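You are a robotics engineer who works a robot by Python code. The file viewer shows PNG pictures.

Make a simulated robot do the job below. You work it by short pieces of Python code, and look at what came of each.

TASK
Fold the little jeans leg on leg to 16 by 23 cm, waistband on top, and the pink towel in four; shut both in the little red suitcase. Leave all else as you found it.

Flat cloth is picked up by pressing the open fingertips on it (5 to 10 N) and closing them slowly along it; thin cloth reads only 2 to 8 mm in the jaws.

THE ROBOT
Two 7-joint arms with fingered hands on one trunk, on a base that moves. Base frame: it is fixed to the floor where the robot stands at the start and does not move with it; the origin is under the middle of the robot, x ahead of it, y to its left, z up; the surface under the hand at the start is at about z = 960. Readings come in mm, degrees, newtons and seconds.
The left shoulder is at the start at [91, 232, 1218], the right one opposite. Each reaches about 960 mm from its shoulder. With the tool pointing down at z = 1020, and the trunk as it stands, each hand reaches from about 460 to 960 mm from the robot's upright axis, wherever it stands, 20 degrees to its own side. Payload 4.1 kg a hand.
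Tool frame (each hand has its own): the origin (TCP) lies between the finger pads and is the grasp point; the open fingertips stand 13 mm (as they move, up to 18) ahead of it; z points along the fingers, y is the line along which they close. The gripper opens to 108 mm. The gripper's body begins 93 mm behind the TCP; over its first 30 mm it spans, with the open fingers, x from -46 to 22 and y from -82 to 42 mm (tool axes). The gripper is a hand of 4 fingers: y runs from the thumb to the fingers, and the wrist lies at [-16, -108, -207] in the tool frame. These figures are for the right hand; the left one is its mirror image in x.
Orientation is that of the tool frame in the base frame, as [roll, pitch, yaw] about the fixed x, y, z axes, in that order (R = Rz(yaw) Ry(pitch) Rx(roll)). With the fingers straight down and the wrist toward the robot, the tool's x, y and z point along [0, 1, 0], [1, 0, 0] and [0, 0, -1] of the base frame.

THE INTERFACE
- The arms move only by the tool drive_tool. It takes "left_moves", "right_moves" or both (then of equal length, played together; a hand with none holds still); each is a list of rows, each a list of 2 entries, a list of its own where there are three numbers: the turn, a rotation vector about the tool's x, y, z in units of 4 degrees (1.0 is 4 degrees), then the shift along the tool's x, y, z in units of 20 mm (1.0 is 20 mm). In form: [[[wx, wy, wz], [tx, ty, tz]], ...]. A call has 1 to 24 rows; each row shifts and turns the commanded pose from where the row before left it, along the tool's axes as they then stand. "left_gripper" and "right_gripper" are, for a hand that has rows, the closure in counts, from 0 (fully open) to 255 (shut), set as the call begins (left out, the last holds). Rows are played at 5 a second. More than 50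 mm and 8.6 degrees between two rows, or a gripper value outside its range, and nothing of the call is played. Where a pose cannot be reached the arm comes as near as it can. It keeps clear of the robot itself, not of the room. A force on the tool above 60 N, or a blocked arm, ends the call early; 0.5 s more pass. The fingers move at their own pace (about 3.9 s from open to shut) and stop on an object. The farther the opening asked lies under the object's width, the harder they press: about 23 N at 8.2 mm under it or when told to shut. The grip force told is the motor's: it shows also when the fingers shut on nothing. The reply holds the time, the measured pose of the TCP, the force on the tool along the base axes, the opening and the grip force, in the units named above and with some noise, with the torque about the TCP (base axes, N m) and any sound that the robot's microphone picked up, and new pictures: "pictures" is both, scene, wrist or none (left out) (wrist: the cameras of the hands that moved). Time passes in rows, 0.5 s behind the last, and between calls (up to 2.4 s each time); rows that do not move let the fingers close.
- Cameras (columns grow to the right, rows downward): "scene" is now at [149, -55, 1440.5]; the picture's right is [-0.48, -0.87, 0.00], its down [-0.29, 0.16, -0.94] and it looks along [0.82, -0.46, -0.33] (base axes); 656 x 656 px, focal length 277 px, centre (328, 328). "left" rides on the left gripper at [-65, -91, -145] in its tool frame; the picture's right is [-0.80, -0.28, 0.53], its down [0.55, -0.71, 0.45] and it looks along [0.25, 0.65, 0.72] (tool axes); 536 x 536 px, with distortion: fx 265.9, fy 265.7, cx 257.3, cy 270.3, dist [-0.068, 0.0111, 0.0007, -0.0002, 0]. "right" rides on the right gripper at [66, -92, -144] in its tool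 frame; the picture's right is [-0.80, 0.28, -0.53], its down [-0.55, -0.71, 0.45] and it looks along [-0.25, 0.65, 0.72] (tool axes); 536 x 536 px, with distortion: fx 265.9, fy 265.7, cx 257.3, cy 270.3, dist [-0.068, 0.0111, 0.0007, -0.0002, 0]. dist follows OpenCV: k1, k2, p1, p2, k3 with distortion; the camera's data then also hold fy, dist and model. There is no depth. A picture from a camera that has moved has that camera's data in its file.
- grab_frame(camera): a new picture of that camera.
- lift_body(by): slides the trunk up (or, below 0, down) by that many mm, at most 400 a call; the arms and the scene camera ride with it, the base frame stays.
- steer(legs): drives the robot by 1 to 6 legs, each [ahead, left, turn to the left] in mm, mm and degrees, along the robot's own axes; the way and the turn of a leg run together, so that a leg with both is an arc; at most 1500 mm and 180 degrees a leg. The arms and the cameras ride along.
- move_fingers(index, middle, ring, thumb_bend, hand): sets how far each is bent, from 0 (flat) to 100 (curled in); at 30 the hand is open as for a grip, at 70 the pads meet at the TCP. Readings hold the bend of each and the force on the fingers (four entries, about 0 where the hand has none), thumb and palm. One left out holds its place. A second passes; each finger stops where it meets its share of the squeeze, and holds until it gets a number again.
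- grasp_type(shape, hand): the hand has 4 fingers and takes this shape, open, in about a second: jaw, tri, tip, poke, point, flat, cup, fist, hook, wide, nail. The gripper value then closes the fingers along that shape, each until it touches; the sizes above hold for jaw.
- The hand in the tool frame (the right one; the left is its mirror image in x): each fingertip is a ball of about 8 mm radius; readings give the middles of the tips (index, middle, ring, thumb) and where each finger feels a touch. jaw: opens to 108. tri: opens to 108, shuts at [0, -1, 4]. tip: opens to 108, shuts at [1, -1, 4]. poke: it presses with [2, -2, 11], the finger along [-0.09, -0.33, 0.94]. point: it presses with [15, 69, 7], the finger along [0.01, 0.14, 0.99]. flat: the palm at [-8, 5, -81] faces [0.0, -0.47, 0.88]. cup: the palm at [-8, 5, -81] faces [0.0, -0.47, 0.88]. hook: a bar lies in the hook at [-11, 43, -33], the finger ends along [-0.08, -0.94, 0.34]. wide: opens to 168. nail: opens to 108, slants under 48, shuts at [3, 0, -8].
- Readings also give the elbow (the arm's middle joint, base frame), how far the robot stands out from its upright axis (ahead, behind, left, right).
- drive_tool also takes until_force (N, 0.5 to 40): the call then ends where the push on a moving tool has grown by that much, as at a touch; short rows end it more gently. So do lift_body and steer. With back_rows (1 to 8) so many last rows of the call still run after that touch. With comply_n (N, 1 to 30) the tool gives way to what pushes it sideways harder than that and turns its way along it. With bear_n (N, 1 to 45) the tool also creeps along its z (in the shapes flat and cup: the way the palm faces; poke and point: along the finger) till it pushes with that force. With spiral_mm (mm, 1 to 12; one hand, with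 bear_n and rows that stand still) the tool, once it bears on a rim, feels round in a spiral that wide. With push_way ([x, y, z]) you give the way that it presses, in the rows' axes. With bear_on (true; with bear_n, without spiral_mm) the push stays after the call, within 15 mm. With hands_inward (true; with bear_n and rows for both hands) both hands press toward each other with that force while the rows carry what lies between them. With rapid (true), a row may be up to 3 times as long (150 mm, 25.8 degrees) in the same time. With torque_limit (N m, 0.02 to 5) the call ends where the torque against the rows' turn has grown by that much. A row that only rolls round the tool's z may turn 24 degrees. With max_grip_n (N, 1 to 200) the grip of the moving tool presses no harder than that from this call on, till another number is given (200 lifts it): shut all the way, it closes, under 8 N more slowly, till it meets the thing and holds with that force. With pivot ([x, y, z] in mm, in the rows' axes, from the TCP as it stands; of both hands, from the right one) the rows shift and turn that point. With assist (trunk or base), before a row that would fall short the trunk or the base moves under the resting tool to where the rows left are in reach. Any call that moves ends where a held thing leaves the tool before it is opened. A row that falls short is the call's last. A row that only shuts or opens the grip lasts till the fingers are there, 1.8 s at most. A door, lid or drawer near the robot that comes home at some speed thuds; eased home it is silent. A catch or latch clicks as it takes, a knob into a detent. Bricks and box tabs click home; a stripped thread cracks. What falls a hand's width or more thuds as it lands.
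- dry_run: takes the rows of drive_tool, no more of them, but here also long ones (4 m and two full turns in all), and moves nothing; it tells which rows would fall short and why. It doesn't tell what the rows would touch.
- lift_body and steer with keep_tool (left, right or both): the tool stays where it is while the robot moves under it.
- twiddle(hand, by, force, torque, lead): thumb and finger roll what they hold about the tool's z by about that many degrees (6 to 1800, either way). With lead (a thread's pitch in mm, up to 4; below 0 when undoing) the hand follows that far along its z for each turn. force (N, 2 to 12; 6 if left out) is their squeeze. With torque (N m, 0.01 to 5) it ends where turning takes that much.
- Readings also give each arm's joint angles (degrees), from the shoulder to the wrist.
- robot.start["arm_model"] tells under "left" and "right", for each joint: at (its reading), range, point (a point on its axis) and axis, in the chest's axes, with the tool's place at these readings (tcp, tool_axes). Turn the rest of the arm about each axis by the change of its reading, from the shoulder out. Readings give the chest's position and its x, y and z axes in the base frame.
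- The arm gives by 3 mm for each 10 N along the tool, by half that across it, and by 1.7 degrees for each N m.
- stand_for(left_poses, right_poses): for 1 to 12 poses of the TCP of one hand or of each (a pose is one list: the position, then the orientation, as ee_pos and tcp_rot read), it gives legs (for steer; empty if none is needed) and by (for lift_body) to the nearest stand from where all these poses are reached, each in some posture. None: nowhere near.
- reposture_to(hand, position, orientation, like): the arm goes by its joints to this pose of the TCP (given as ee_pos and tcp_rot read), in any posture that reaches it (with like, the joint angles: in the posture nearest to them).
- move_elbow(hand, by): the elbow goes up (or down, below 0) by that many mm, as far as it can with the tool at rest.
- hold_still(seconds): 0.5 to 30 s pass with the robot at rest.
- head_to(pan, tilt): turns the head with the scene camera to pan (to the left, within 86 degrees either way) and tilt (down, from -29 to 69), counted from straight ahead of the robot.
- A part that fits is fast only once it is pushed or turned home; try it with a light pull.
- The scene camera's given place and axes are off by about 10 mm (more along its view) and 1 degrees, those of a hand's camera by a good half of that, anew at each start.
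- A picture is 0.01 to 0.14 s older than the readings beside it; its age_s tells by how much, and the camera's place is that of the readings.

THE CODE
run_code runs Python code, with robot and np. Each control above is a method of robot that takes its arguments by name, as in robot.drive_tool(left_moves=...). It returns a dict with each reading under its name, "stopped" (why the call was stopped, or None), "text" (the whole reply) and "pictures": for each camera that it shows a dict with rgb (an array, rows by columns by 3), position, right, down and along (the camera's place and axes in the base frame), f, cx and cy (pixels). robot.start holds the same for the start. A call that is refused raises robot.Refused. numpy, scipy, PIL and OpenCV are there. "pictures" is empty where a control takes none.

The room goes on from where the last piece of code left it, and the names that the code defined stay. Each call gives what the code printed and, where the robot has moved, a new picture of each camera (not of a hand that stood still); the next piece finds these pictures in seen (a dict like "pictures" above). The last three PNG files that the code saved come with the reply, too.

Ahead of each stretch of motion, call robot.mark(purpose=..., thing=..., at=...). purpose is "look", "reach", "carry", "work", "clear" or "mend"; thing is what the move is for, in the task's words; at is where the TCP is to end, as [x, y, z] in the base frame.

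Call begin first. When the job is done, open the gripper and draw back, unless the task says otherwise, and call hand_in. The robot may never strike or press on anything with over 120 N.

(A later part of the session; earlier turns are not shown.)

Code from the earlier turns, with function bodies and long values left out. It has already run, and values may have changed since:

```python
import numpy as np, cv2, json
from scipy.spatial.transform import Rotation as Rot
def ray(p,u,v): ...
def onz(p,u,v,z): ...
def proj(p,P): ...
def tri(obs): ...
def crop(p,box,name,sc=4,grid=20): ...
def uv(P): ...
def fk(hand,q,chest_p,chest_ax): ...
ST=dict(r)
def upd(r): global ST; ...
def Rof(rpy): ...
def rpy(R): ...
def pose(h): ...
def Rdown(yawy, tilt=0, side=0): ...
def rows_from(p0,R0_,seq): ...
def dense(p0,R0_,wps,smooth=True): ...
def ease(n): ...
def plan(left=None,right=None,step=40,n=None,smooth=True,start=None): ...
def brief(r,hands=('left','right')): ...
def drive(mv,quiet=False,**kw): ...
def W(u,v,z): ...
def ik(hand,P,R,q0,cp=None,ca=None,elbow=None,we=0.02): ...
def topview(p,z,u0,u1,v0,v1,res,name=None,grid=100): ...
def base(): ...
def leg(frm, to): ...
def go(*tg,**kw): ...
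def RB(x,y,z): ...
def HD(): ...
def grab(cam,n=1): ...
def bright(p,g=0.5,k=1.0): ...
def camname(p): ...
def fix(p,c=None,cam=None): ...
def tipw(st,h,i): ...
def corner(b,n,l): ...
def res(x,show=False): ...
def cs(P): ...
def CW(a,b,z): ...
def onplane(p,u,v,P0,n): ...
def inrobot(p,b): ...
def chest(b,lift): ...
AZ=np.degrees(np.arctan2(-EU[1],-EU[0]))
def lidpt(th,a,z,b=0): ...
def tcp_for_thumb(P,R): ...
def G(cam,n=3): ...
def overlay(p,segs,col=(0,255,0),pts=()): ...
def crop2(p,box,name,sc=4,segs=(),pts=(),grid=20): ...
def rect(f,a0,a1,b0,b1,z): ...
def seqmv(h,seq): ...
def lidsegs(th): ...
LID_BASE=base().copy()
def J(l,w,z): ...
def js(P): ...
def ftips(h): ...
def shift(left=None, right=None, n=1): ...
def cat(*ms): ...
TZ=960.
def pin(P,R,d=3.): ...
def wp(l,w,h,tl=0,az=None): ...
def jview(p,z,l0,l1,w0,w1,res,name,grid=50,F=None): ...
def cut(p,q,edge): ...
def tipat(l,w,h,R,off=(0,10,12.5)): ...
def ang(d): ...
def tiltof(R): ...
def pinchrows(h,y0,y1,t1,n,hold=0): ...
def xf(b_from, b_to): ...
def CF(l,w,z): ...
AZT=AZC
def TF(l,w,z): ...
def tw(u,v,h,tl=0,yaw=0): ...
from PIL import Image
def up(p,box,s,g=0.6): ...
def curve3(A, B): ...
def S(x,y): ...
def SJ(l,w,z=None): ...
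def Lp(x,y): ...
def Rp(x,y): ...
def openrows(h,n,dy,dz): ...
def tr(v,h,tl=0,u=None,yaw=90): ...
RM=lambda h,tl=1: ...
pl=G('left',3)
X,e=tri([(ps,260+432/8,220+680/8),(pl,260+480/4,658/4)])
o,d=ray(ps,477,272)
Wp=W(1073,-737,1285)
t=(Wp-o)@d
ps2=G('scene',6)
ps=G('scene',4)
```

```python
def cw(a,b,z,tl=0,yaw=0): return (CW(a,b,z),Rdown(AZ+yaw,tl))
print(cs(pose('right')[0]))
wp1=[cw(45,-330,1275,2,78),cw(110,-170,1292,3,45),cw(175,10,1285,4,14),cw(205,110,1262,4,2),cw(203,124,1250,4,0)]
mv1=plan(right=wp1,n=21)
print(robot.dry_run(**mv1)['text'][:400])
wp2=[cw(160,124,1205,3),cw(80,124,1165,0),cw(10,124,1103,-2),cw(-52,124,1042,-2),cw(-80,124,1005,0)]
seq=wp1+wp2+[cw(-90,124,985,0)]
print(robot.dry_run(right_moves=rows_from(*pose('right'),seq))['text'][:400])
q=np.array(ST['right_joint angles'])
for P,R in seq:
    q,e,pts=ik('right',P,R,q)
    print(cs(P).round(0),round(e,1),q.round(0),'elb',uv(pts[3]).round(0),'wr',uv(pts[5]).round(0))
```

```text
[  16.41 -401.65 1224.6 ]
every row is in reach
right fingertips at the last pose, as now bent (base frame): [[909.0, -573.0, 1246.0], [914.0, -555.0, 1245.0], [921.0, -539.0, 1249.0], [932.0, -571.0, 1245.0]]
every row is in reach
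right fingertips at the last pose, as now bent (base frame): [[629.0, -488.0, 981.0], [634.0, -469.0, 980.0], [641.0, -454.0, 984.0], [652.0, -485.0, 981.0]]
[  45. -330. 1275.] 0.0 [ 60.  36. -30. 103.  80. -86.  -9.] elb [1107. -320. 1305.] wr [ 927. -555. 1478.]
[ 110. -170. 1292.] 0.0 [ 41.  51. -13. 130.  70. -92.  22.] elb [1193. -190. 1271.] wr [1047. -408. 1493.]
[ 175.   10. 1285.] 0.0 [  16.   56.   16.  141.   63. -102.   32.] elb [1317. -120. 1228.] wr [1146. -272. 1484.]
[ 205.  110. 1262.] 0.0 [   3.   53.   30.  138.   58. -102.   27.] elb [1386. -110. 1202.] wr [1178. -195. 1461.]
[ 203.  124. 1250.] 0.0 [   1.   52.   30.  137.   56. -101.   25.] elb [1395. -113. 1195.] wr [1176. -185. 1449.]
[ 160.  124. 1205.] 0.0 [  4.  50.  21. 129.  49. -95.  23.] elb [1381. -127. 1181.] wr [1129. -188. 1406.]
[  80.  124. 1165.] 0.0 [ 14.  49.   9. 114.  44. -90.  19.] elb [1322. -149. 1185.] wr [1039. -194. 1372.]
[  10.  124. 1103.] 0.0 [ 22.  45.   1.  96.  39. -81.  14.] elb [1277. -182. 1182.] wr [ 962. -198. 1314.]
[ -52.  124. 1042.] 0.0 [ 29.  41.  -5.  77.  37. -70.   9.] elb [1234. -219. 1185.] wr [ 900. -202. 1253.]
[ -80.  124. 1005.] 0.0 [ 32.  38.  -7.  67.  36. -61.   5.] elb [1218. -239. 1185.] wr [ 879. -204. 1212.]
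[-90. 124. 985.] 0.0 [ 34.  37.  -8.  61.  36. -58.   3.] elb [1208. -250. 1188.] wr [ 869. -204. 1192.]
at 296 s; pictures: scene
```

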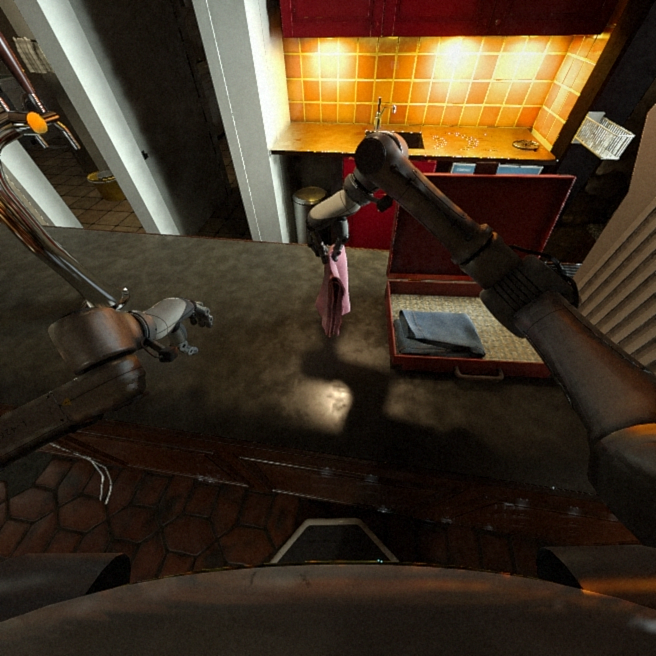

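```python
cp0,ca0=chest((1589.54,-953.29,179.9),220)
print(np.array(ST['chest position']),chest(base(),220)[0])
def simq(q,wps,cp=None,ca=None,n=20):
    t,Q,pts=fk('right',np.array(q),ST['chest position'] if cp is None else cp,ST['chest axes'] if ca is None else ca)
    f,L=dense(t,Q,wps,True);out=[]
    for a in np.linspace(0,1,n+1)[1:]:
        P,R=f(a);q,e,pts=ik('right',P,R,q,cp,ca);out.append((q,e,pts))
    return out
o=simq([27.0,30.9,-31.4,116.6,16.5,-91.6,46.0],[tw(935,-850,108,0,45),tw(906,-942,72,1,84),RM(38)],cp0,ca0);print(o[-1][0].round(0),uv(o[-1][2][3]).round(0),'true 1182 -666 1219')
o=simq([36.8,33.9,-24.4,141.8,21.7,-115.7,52.2],[tw(760,-754,78,0)],cp0,ca0);print(o[-1][0].round(0),uv(o[-1][2][3]).round(0),'true 1196 -633 1208')
o=simq([49.4,22.4,-33.6,66.1,24.1,-66.2,34.7],[tw(897,-753,84,-22),tw(936,-753,21,-14)],cp0,ca0);print(o[-1][0].round(0),uv(o[-1][2][3]).round(0),'true 1285 -577 1137')
def dmach(p):
    x=uv(p);return np.hypot(max(x[0]-1131,0),max(-70-x[1],0))
def ev(wps):
    o=simq(ST['right_joint angles'],wps)
    de=min(dmach(x[2][3]) for x in o);df=min(dmach(x[2][3]*(1-s)+x[2][5]*s) for x in o for s in np.linspace(0,1,8))
    print('elbow',round(de),'fore',round(df),'j4max',round(max(x[0][3] for x in o)),'err',round(max(x[1] for x in o),1),uv(o[-1][2][3]).round(0))
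ev(wp1)
wpb=[cw(90,-350,1262,0,70),cw(170,-210,1280,0,40),cw(205,-20,1268,2,12),cw(205,95,1255,3,2),cw(203,124,1250,3,0)]
ev(wpb)
wpc=[cw(70,-350,1270,0,60),cw(130,-210,1285,0,25),cw(185,-20,1275,2,5),cw(205,95,1255,3,0),cw(203,124,1250,3,0)]
ev(wpc)
```

```text
[ 1248.4 -1154.7  1414.5] [ 1253.1 -1153.6  1412.8]
[ 54.  17. -43.  67.  76. -70. -49.] [1184. -676. 1219.] true 1182 -666 1219
[ 51.  22. -35.  62.  26. -64.  35.] [1192. -638. 1217.] true 1196 -633 1208
[ 32.  26. -33.  93.  25. -87.  40.] [1286. -585. 1137.] true 1285 -577 1137
elbow 121 fore 121 j4max 141 err 0.0 [1424.  -81. 1236.]
elbow 134 fore 122 j4max 143 err 24.7 [1364. -143. 1170.]
elbow 129 fore 122 j4max 143 err 11.5 [1365. -141. 1171.]
at 296 s; pictures: none, as the robot has not moved
```

```python
def dmach2(p):
    x=uv(p);return np.hypot(max(x[0]-1163,0),max(-92-x[1],0))
def ev2(wa,wb):
    o=simq(ST['right_joint angles'],wa);o2=simq(o[-1][0],wb,n=14)
    for nm,oo in (('carry',o),('lay',o2)):
        f=lambda D:(round(min(D(x[2][3]) for x in oo)),round(min(D(x[2][3]*(1-s)+x[2][5]*s) for x in oo for s in np.linspace(0,1,8))))
        print(nm,'body',f(dmach),'worst',f(dmach2),'j4',round(max(x[0][3] for x in oo)),'err',round(max(x[1] for x in oo),1),uv(oo[-1][2][3]).round(0))
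    return o,o2
wpd=[cw(70,-345,1268,0,72),cw(135,-200,1282,0,38),cw(175,-20,1276,0,10),cw(200,90,1258,0,2),cw(200,122,1248,0,0)]
wpe=[cw(60,-350,1268,0,62),cw(100,-220,1282,0,25),cw(150,-30,1278,0,2),cw(196,85,1262,0,0),cw(200,122,1248,0,0)]
for w_ in (wp1,wpd,wpe):
    o,o2=ev2(w_,wp2);print()
for x in o+o2: print(uv(x[2][3]).round(0),uv(x[2][5]).round(0))
```

```text
carry body (121, 121) worst (84, 84) j4 141 err 0.0 [1424.  -81. 1236.]
lay body (165, 96) worst (127, 68) j4 134 err 0.0 [1220. -220. 1198.]

carry body (124, 120) worst (86, 86) j4 142 err 0.0 [1407.  -80. 1244.]
lay body (166, 97) worst (128, 69) j4 133 err 0.0 [1220. -222. 1197.]

carry body (128, 121) worst (89, 87) j4 140 err 0.0 [1399.  -89. 1231.]
lay body (170, 100) worst (132, 72) j4 133 err 0.0 [1220. -227. 1193.]

[1093. -383. 1308.] [ 895. -629. 1443.]
[1097. -369. 1304.] [ 914. -619. 1454.]
[1101. -355. 1300.] [ 934. -608. 1462.]
[1105. -341. 1296.] [ 953. -596. 1470.]
[1109. -329. 1292.] [ 972. -585. 1475.]
[1115. -315. 1288.] [ 991. -572. 1479.]
[1121. -301. 1285.] [1008. -557. 1482.]
[1129. -285. 1282.] [1024. -540. 1485.]
[1137. -268. 1280.] [1038. -522. 1487.]
[1147. -250. 1278.] [1053. -503. 1489.]
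[1160. -231. 1276.] [1066. -482. 1489.]
[1177. -207. 1275.] [1077. -455. 1489.]
[1200. -181. 1274.] [1088. -424. 1488.]
[1225. -156. 1273.] [1098. -392. 1487.]
[1253. -134. 1272.] [1110. -360. 1486.]
[1282. -116. 1269.] [1121. -328. 1484.]
[1316. -102. 1262.] [1135. -293. 1481.]
[1348.  -93. 1251.] [1148. -258. 1476.]
[1376.  -89. 1241.] [1157. -224. 1469.]
[1399.  -89. 1231.] [1159. -188. 1455.]
[1399.  -96. 1218.] [1147. -188. 1431.]
[1396. -104. 1207.] [1132. -188. 1410.]
[1381. -110. 1204.] [1109. -189. 1397.]
[1361. -116. 1205.] [1081. -191. 1387.]
[1341. -124. 1206.] [1053. -193. 1378.]
[1324. -132. 1205.] [1028. -194. 1365.]
[1310. -142. 1202.] [1005. -196. 1349.]
[1296. -152. 1200.] [ 984. -197. 1332.]
[1282. -163. 1198.] [ 962. -198. 1314.]
[1269. -175. 1196.] [ 943. -200. 1296.]
[1255. -187. 1195.] [ 923. -201. 1277.]
[1241. -200. 1196.] [ 905. -202. 1258.]
[1230. -213. 1194.] [ 891. -203. 1236.]
[1220. -227. 1193.] [ 879. -204. 1212.]
at 296 s; pictures: none, as the robot has not moved
```

```python
mv1=plan(right=wpe,n=22)
t=robot.dry_run(**mv1)['text'];print(t[:100])
if 'short' not in t:
    r=drive(mv1)
    ps=G('scene',4);pr=G('right',3)
    up(ps,(400,200,656,480),4,0.55).save('a.png')
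    jview(bright(pr,.6),TZ+8,-320,320,-260,300,0.6,'b.png',F=CF)
```

```text
every row is in reach
right fingertips at the last pose, as now bent (base frame): [[906.0, -575.0, 
t 302.9 stopped: None base [1253.1, -1153.7, 167.9] out [590.0, 290.0, 650.0, 680.0]
  right uv [1051.7 -211.1 1247.9] rot [179.9, 0.0, -106.9] F [1.0, -0.1, 0.4] w 0.0 gf 23.2 ff [0.0, 0.1, 0.1, 0.0, 0.1, 0.1] q [-7.3, 67.9, 25.2, 135.4, 62.9, -87.9, 35.3] elb [1427.  -56. 1282.]
  >> right joints allow a turn about the tool's z of: [110.0, -220.0]
at 304 s; pictures: scene, right, a.png, b.png
```

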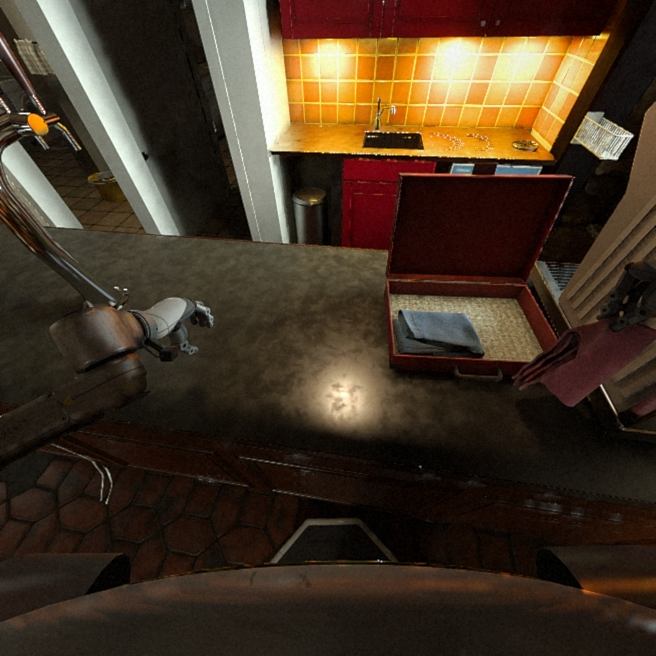

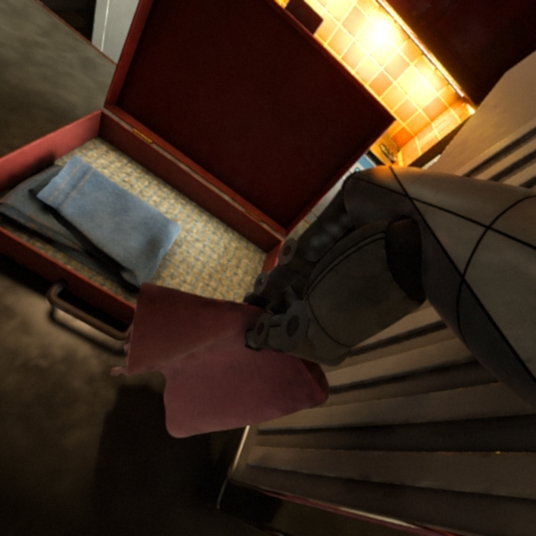

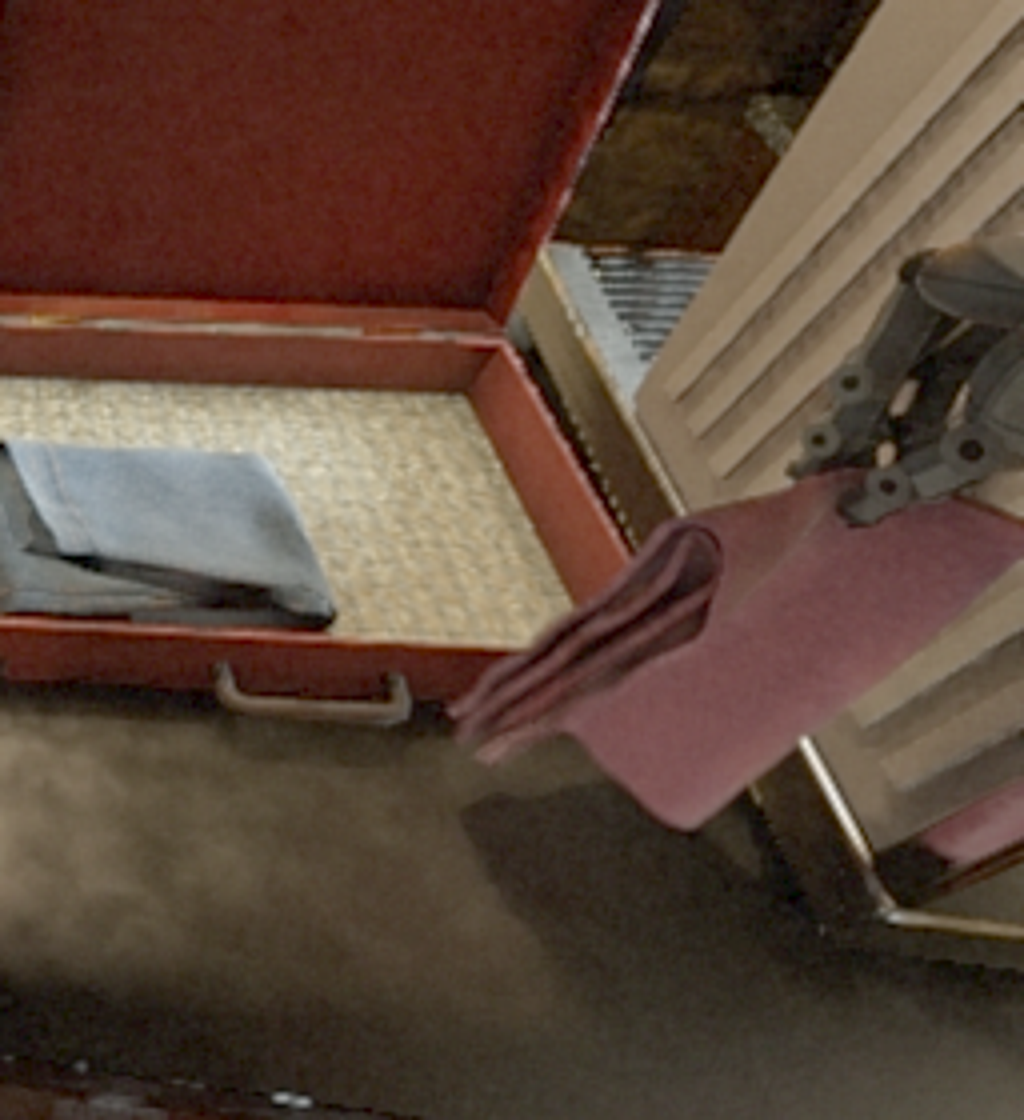

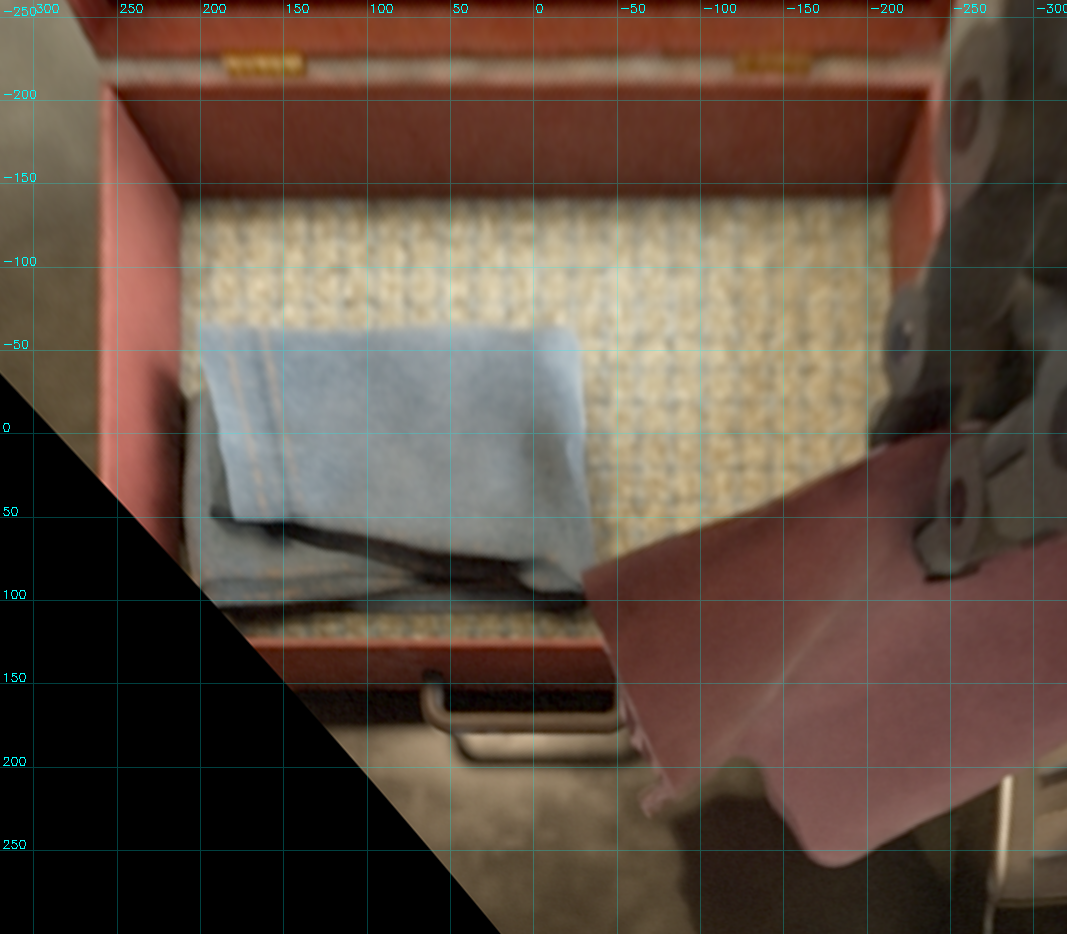

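```python
def Sa(x,y): return (ps,400+x/4-.5,200+y/4-.5)
for nm,o in (('right-front',[Sa(685,828),(pr,177,436)]),('left',[Sa(487,762),(pr,112,373)]),('topleft',[Sa(700,525),(pr,141,285)])):
    X,e=tri(o);print(nm,cs(X).round(0),np.round(e,1))
X,e=tri([Sa(640,405),(ps2,520+445/5-.5,130+735/5-.5)]);print('panel far bottom corner',uv(X).round(0),np.round(e,1))
X,e=tri([Sa(890,915),(pr,218,505)]);print('plate corner',uv(X).round(0),np.round(e,1))
wp2=[cw(200,123,1212,0),cw(150,124,1192,0),cw(80,124,1160,0),cw(10,124,1103,-2),cw(-52,124,1042,-2),cw(-80,124,1005,0)]
q0=np.array(ST['right_joint angles'])
def ev3(q):
    oo=simq(q,wp2,n=14)
    f=lambda D:(round(min(D(x[2][3]) for x in oo)),round(min(D(x[2][3]*(1-s)+x[2][5]*s) for x in oo for s in np.linspace(0,1,12))))
    print('body',f(dmach),'worst',f(dmach2),uv(oo[-1][2][3]).round(0))
ev3(q0)
P,R=pose('right')
for dz in (-80,-130):
    best=None
    # swivel the elbow about the shoulder-wrist line
    t_,Q_,pts=fk('right',q0,ST['chest position'],ST['chest axes']);Sh,El,Wr=pts[1],pts[3],pts[5];ax=(Wr-Sh)/np.linalg.norm(Wr-Sh)
    c=[Sh+Rot.from_rotvec(ax*np.radians(a)).apply(El-Sh) for a in range(-50,51)]
    E=min(c,key=lambda e:abs(e[2]-El[2]-dz))
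    q,e,pts=ik('right',P,R,q0,elbow=E,we=0.3);print(dz,q.round(0),round(e,1),uv(pts[3]).round(0));ev3(q)
```

```text
right-front [ 264.  170. 1017.] [3.1 3.1]
left [ 235.   66. 1031.] [3.7 3.7]
topleft [ 233.   50. 1246.] [5.2 5.2]
panel far bottom corner [ 786.  -74. 1042.] [1. 1.]
plate corner [1156.  -81. 1026.] [2.6 2.6]
body (157, 89) worst (119, 60) [1221. -209. 1209.]
-80 [   4.   54.   27.  135.   57. -104.   27.] 0.2 [1380. -109. 1204.]
body (179, 108) worst (141, 81) [1218. -238. 1187.]
-130 [  11.   44.   29.  134.   51. -114.   19.] 4.6 [1341. -159. 1162.]
body (198, 118) worst (161, 94) [1213. -262. 1175.]
at 304 s; pictures: none, as the robot has not moved
```

```python
r=upd(robot.move_elbow(hand='right',by=-100));brief(r,['right'])
wp2=[cw(211,123,1228,0),cw(200,123,1206,0),cw(150,124,1190,0),cw(80,124,1160,0),cw(10,124,1106,-2),cw(-45,124,1052,-2)]
ev3(np.array(ST['right_joint angles']))
mv2=plan(right=wp2,n=19)
t=robot.dry_run(**mv2)['text'];print(t[:60])
if 'short' not in t:
    r=drive(mv2)
    ps=G('scene',4);pr=G('right',3);pl=G('left',3)
    up(ps,(400,230,600,410),6,0.55).save('a.png')
    up(pr,(0,100,536,536),2,0.55).save('b.png')
```

```text
t 306.1 stopped: None base [1253.1, -1153.7, 167.9] out [590.0, 290.0, 650.0, 620.0]
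  right uv [1051.9 -211.5 1248. ] rot [179.8, -0.1, -106.9] F [0.4, 0.0, 0.1] w 0.0 gf 23.2 ff [0.2, 0.1, 0.0, 0.1, 0.0, 0.0] q [7.9, 48.9, 28.7, 135.5, 55.1, -110.3, 23.8] elb [1360. -131. 1181.]
body (188, 114) worst (150, 88) [1236. -227. 1177.]
every row is in reach
right fingertips at the last pose, as 
t 310.8 stopped: None base [1253.1, -1153.7, 167.9] out [750.0, 290.0, 650.0, 580.0]
  right uv [ 808.6 -223.5 1051.4] rot [-177.8, -0.1, -107.0] F [1.3, -0.3, 0.2] w 0.0 gf 23.0 ff [0.0, 0.1, 0.0, 0.1, 0.1, 0.0] q [27.5, 45.0, -8.1, 81.6, 39.7, -70.4, 13.2] elb [1247. -193. 1194.]
  >> right joints allow a turn about the tool's z of: [120.0, -70.0]
at 311 s; pictures: scene, right, a.png, b.png
```

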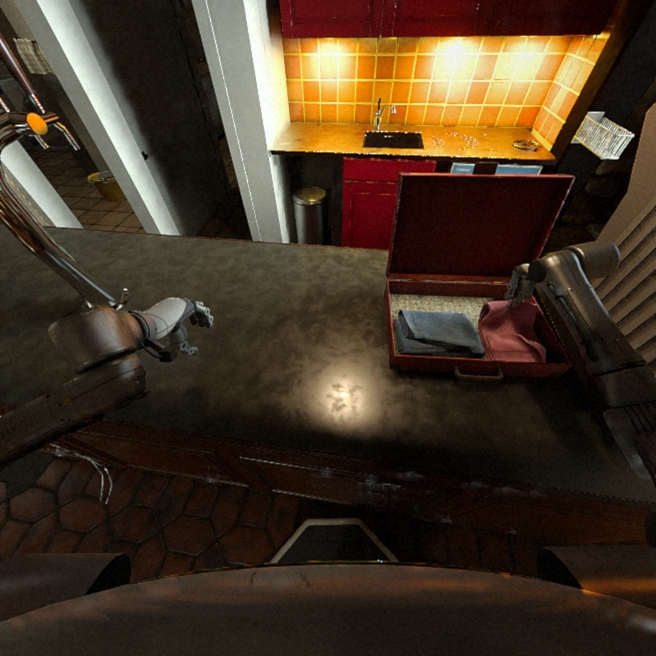

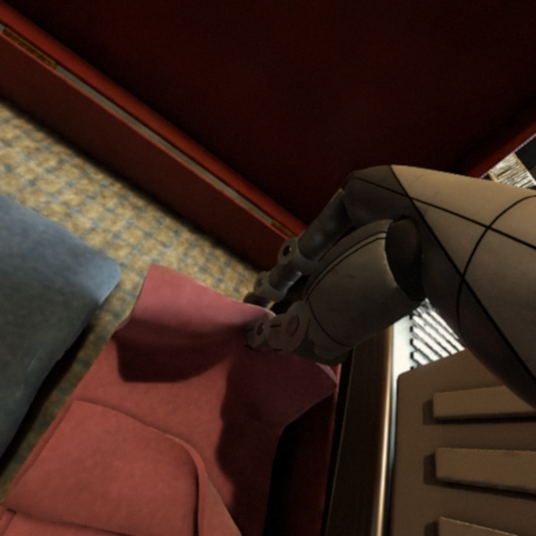

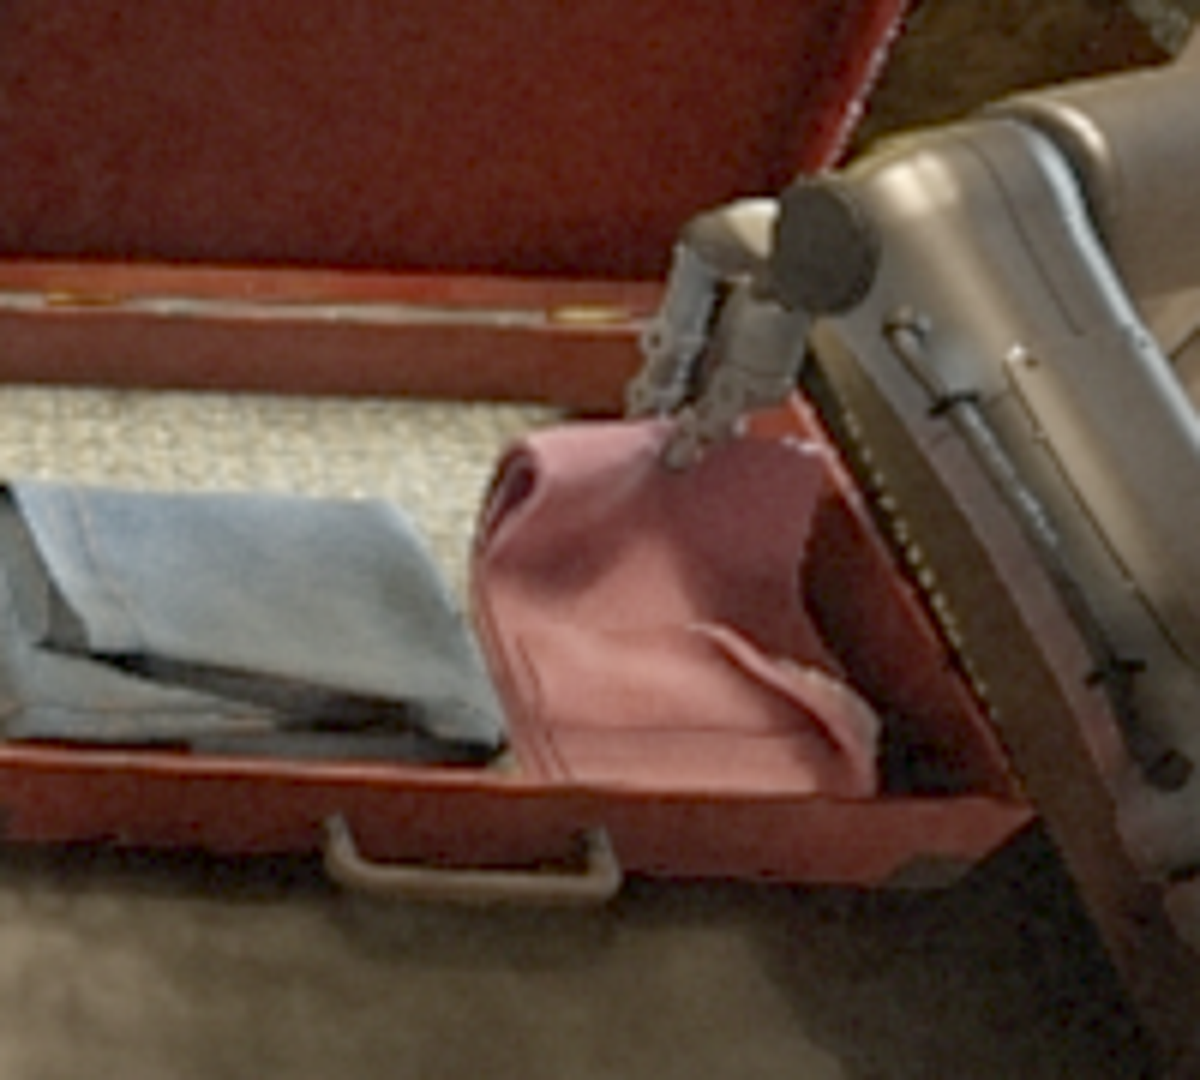

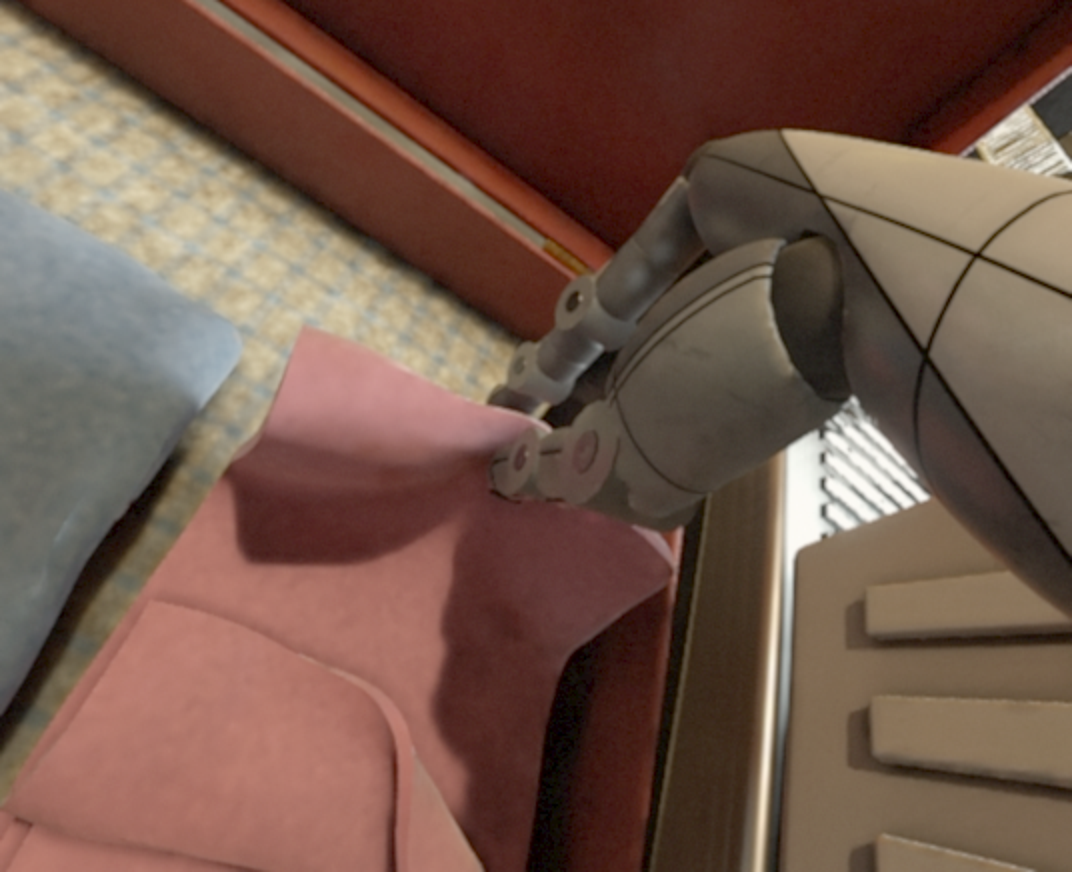

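```python
ps=G('scene',10);pr=G('right',6)
a=jview(bright(ps,.55),TZ+16,-240,0,-140,180,0.35,None,F=CF)
b=jview(bright(pr,.55),TZ+16,-240,0,-140,180,0.35,None,F=CF)
Image.fromarray(np.hstack([a,b])).save('a.png')
up(pr,(0,340,300,536),5,0.5).save('b.png')
up(ps,(470,290,560,370),14,0.5).save('c.png')
```

```text
at 311 s; pictures: a.png, b.png, c.png
```

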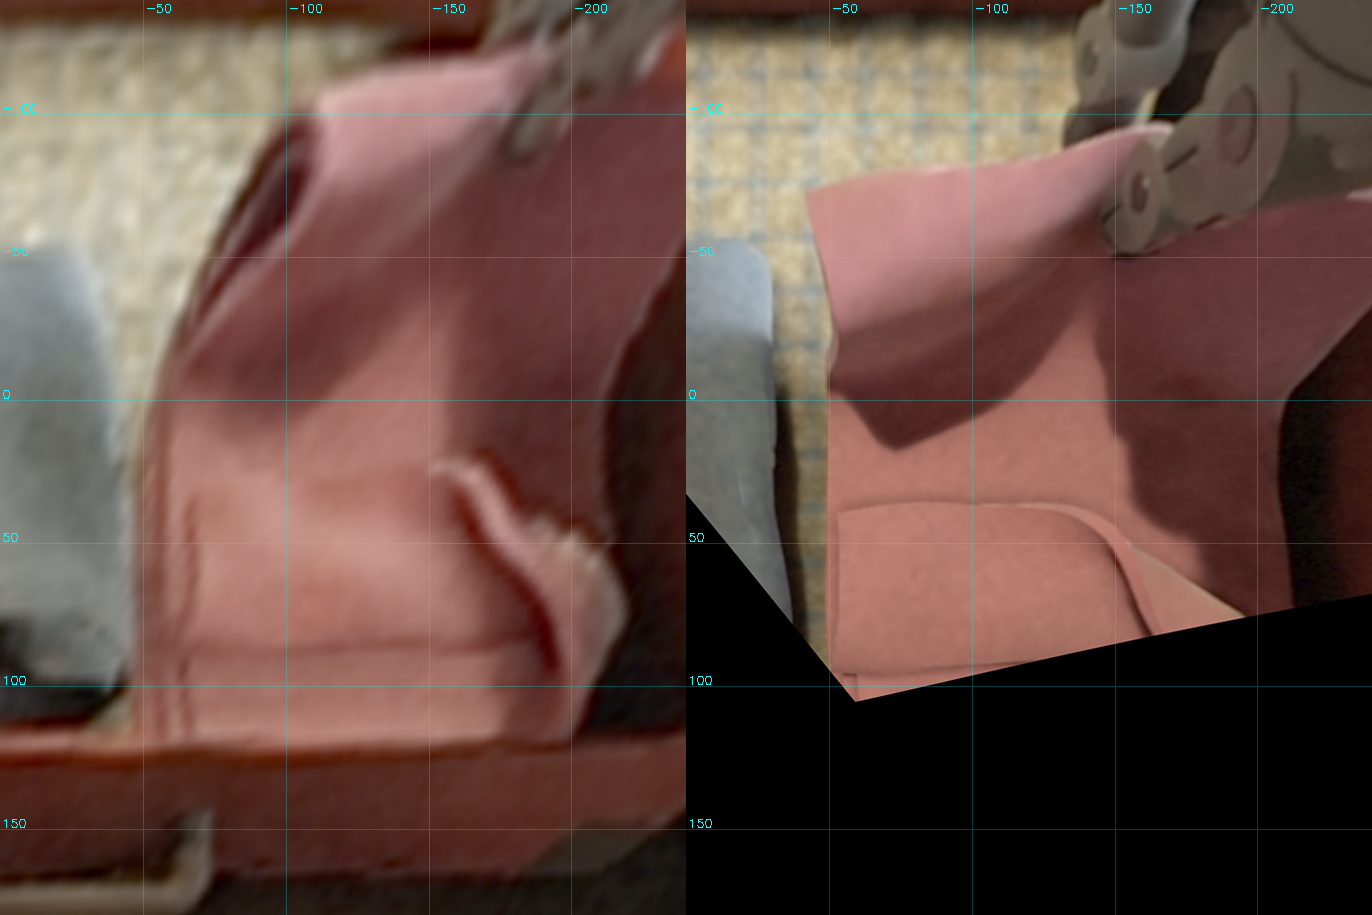

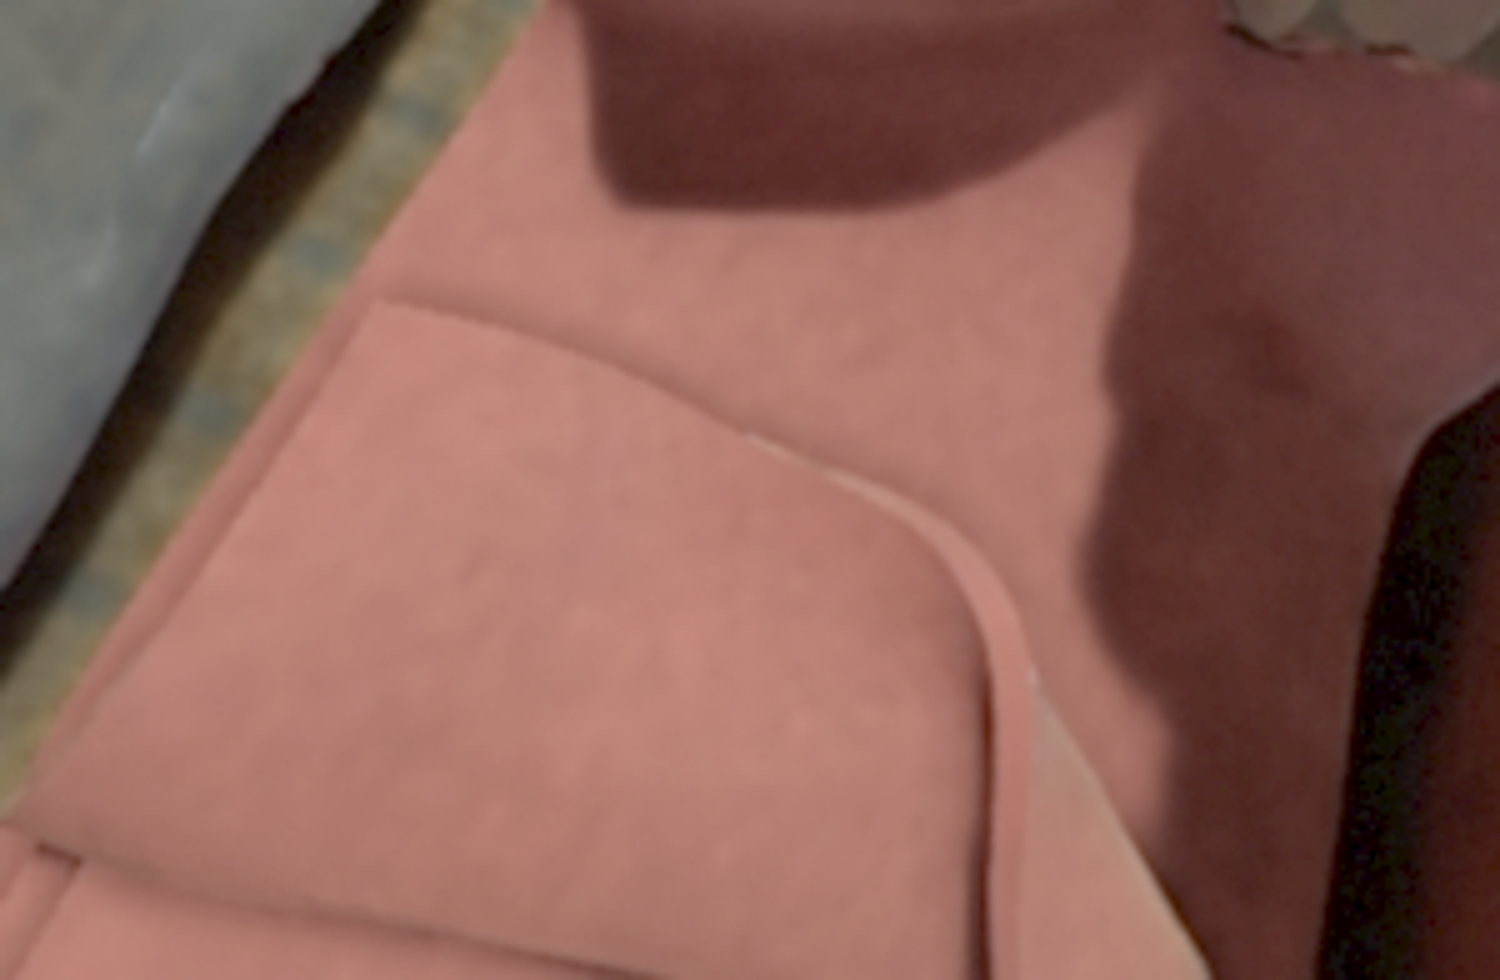

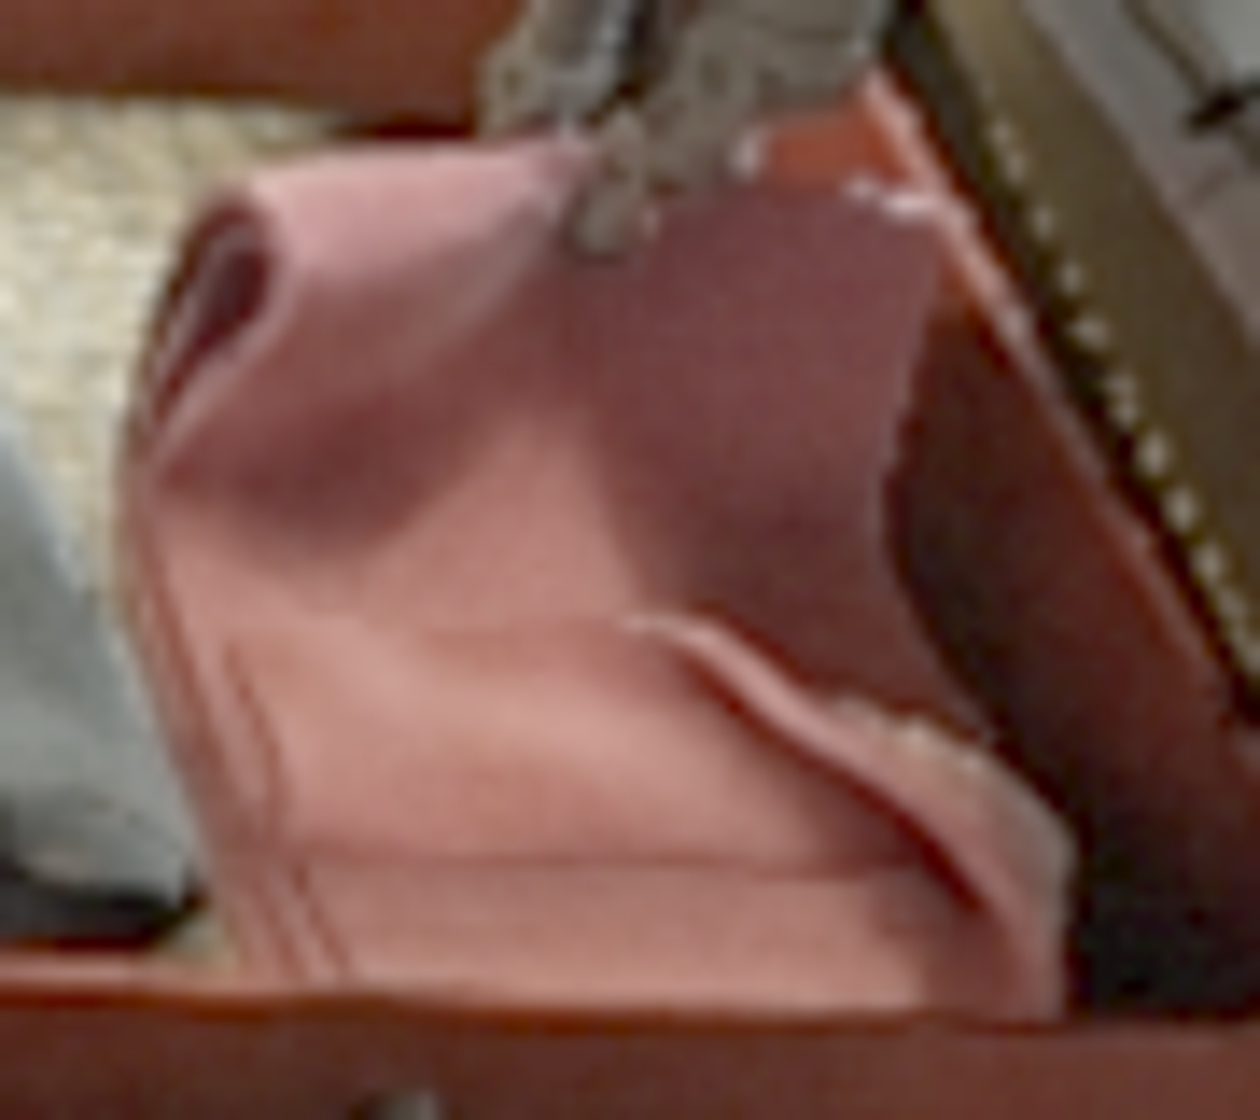

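```python
robot.mark(purpose='mend',thing='the pink towel',at=list(map(float,CW(72,124,1163))))
wp3=[cw(-15,124,1082,-1),cw(28,124,1120,0),cw(70,124,1163,0)]
mv3=plan(right=wp3,n=9)
r=drive(mv3)
ps=G('scene',6);pr=G('right',4);pl=G('left',3)
up(ps,(450,250,630,400),7,0.5).save('a.png')
up(pr,(0,200,400,536),3,0.5).save('b.png')
```

```text
t 313.1 stopped: None base [1253.1, -1153.7, 167.9] out [640.0, 290.0, 650.0, 620.0]
  right uv [ 921.6 -217.6 1162.7] rot [-179.8, 0.3, -107.0] F [0.5, 0.0, -0.8] w 0.0 gf 22.7 ff [0.0, 0.1, 0.0, 0.0, 0.1, 0.0] q [13.9, 53.4, 4.9, 113.0, 45.5, -86.1, 23.1] elb [1323. -129. 1205.]
  >> right joints allow a turn about the tool's z of: [60.0, -200.0]
at 314 s; pictures: scene, right, a.png, b.png
```

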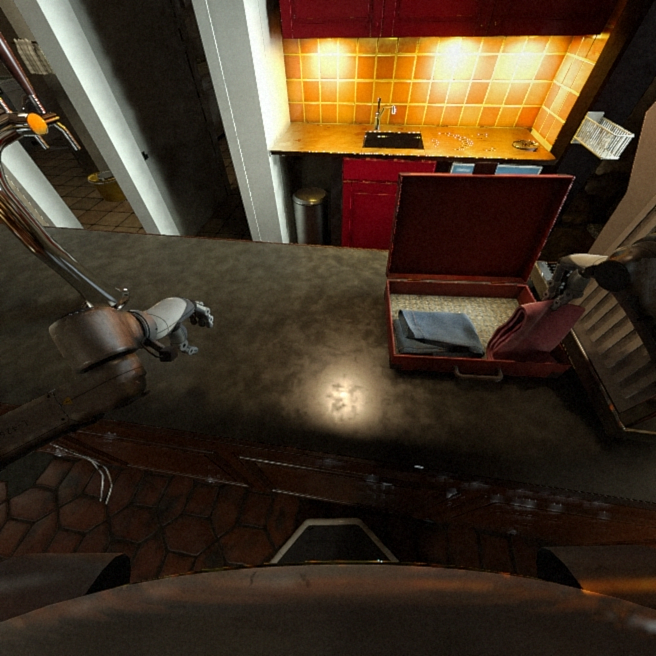

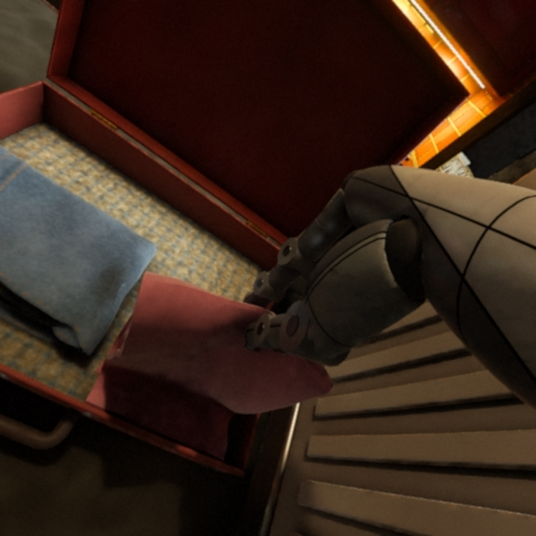

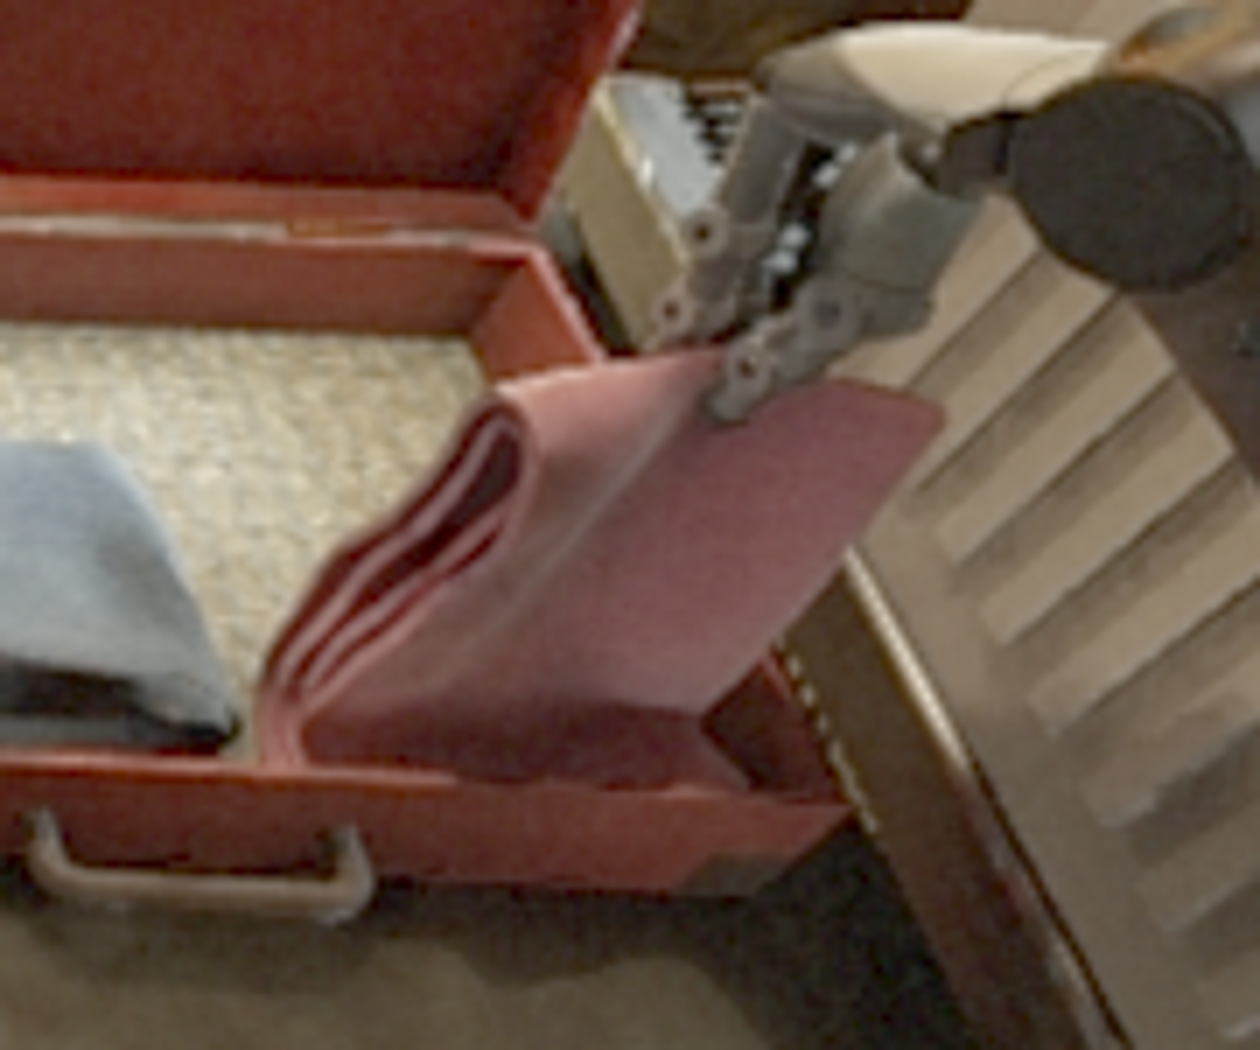

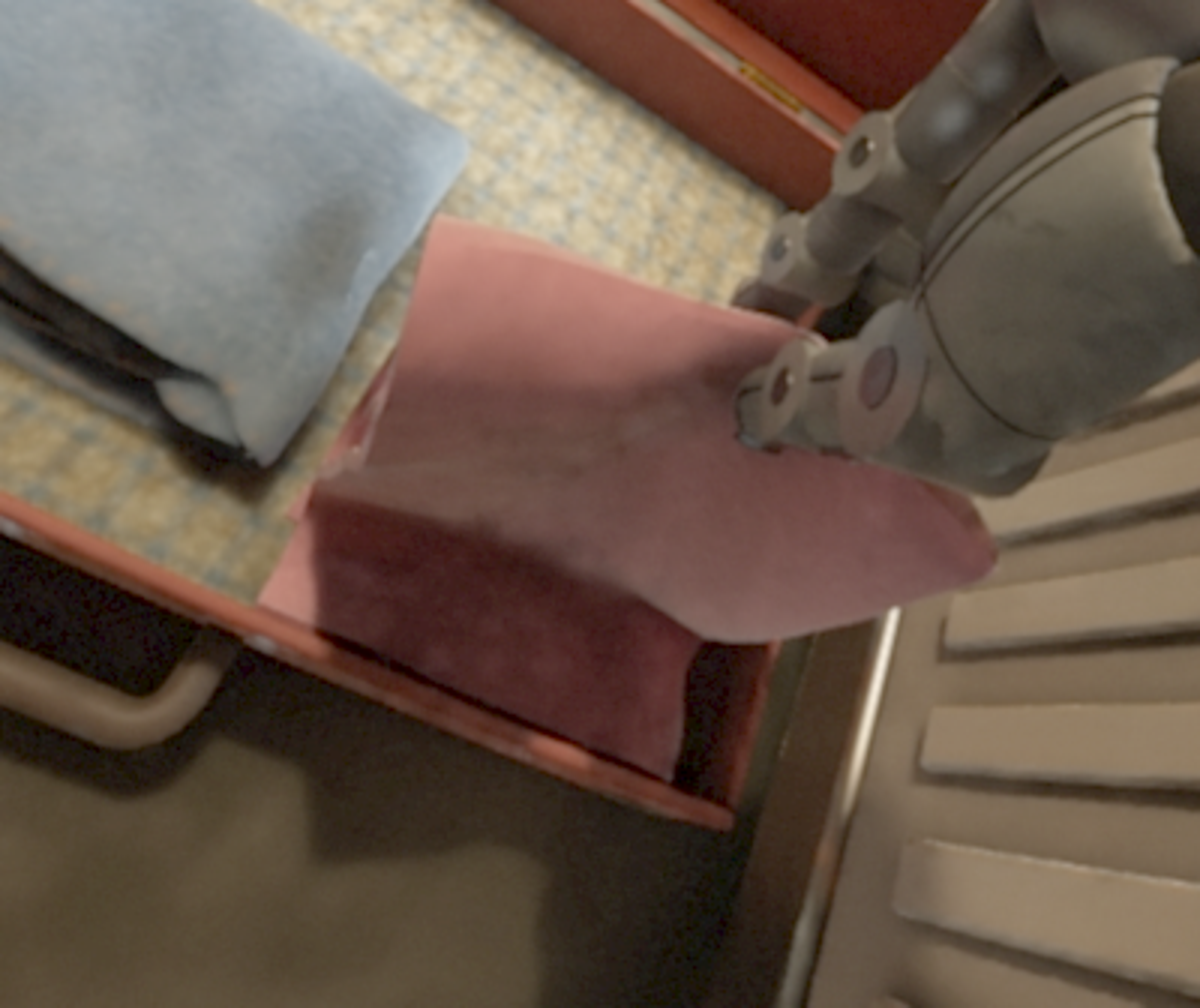

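```python
robot.mark(purpose='carry',thing='the pink towel',at=list(map(float,CW(-90,124,988))))
wp4=[cw(30,124,1127,0),cw(-10,124,1087,-1),cw(-50,124,1043,-2),cw(-80,124,1007,-2)]
r=drive(plan(right=wp4,n=13))
ps=G('scene',8);pr=G('right',4)
up(ps,(450,260,600,390),8,0.5).save('a.png')
up(pr,(0,150,450,536),3,0.5).save('b.png')
```

```text
t 316.8 stopped: None base [1253.1, -1153.7, 167.9] out [790.0, 290.0, 650.0, 580.0]
  right uv [ 772.  -226.8 1007.7] rot [-178.2, -0.2, -107.1] F [1.2, -0.2, 2.1] w 0.0 gf 23.1 ff [0.0, 0.0, 0.1, 0.0, 0.1, 0.1] q [32.8, 41.4, -11.7, 67.5, 39.2, -62.0, 8.9] elb [1217. -223. 1197.]
  >> right joints allow a turn about the tool's z of: [90.0, -40.0]
at 317 s; pictures: scene, right, a.png, b.png
```

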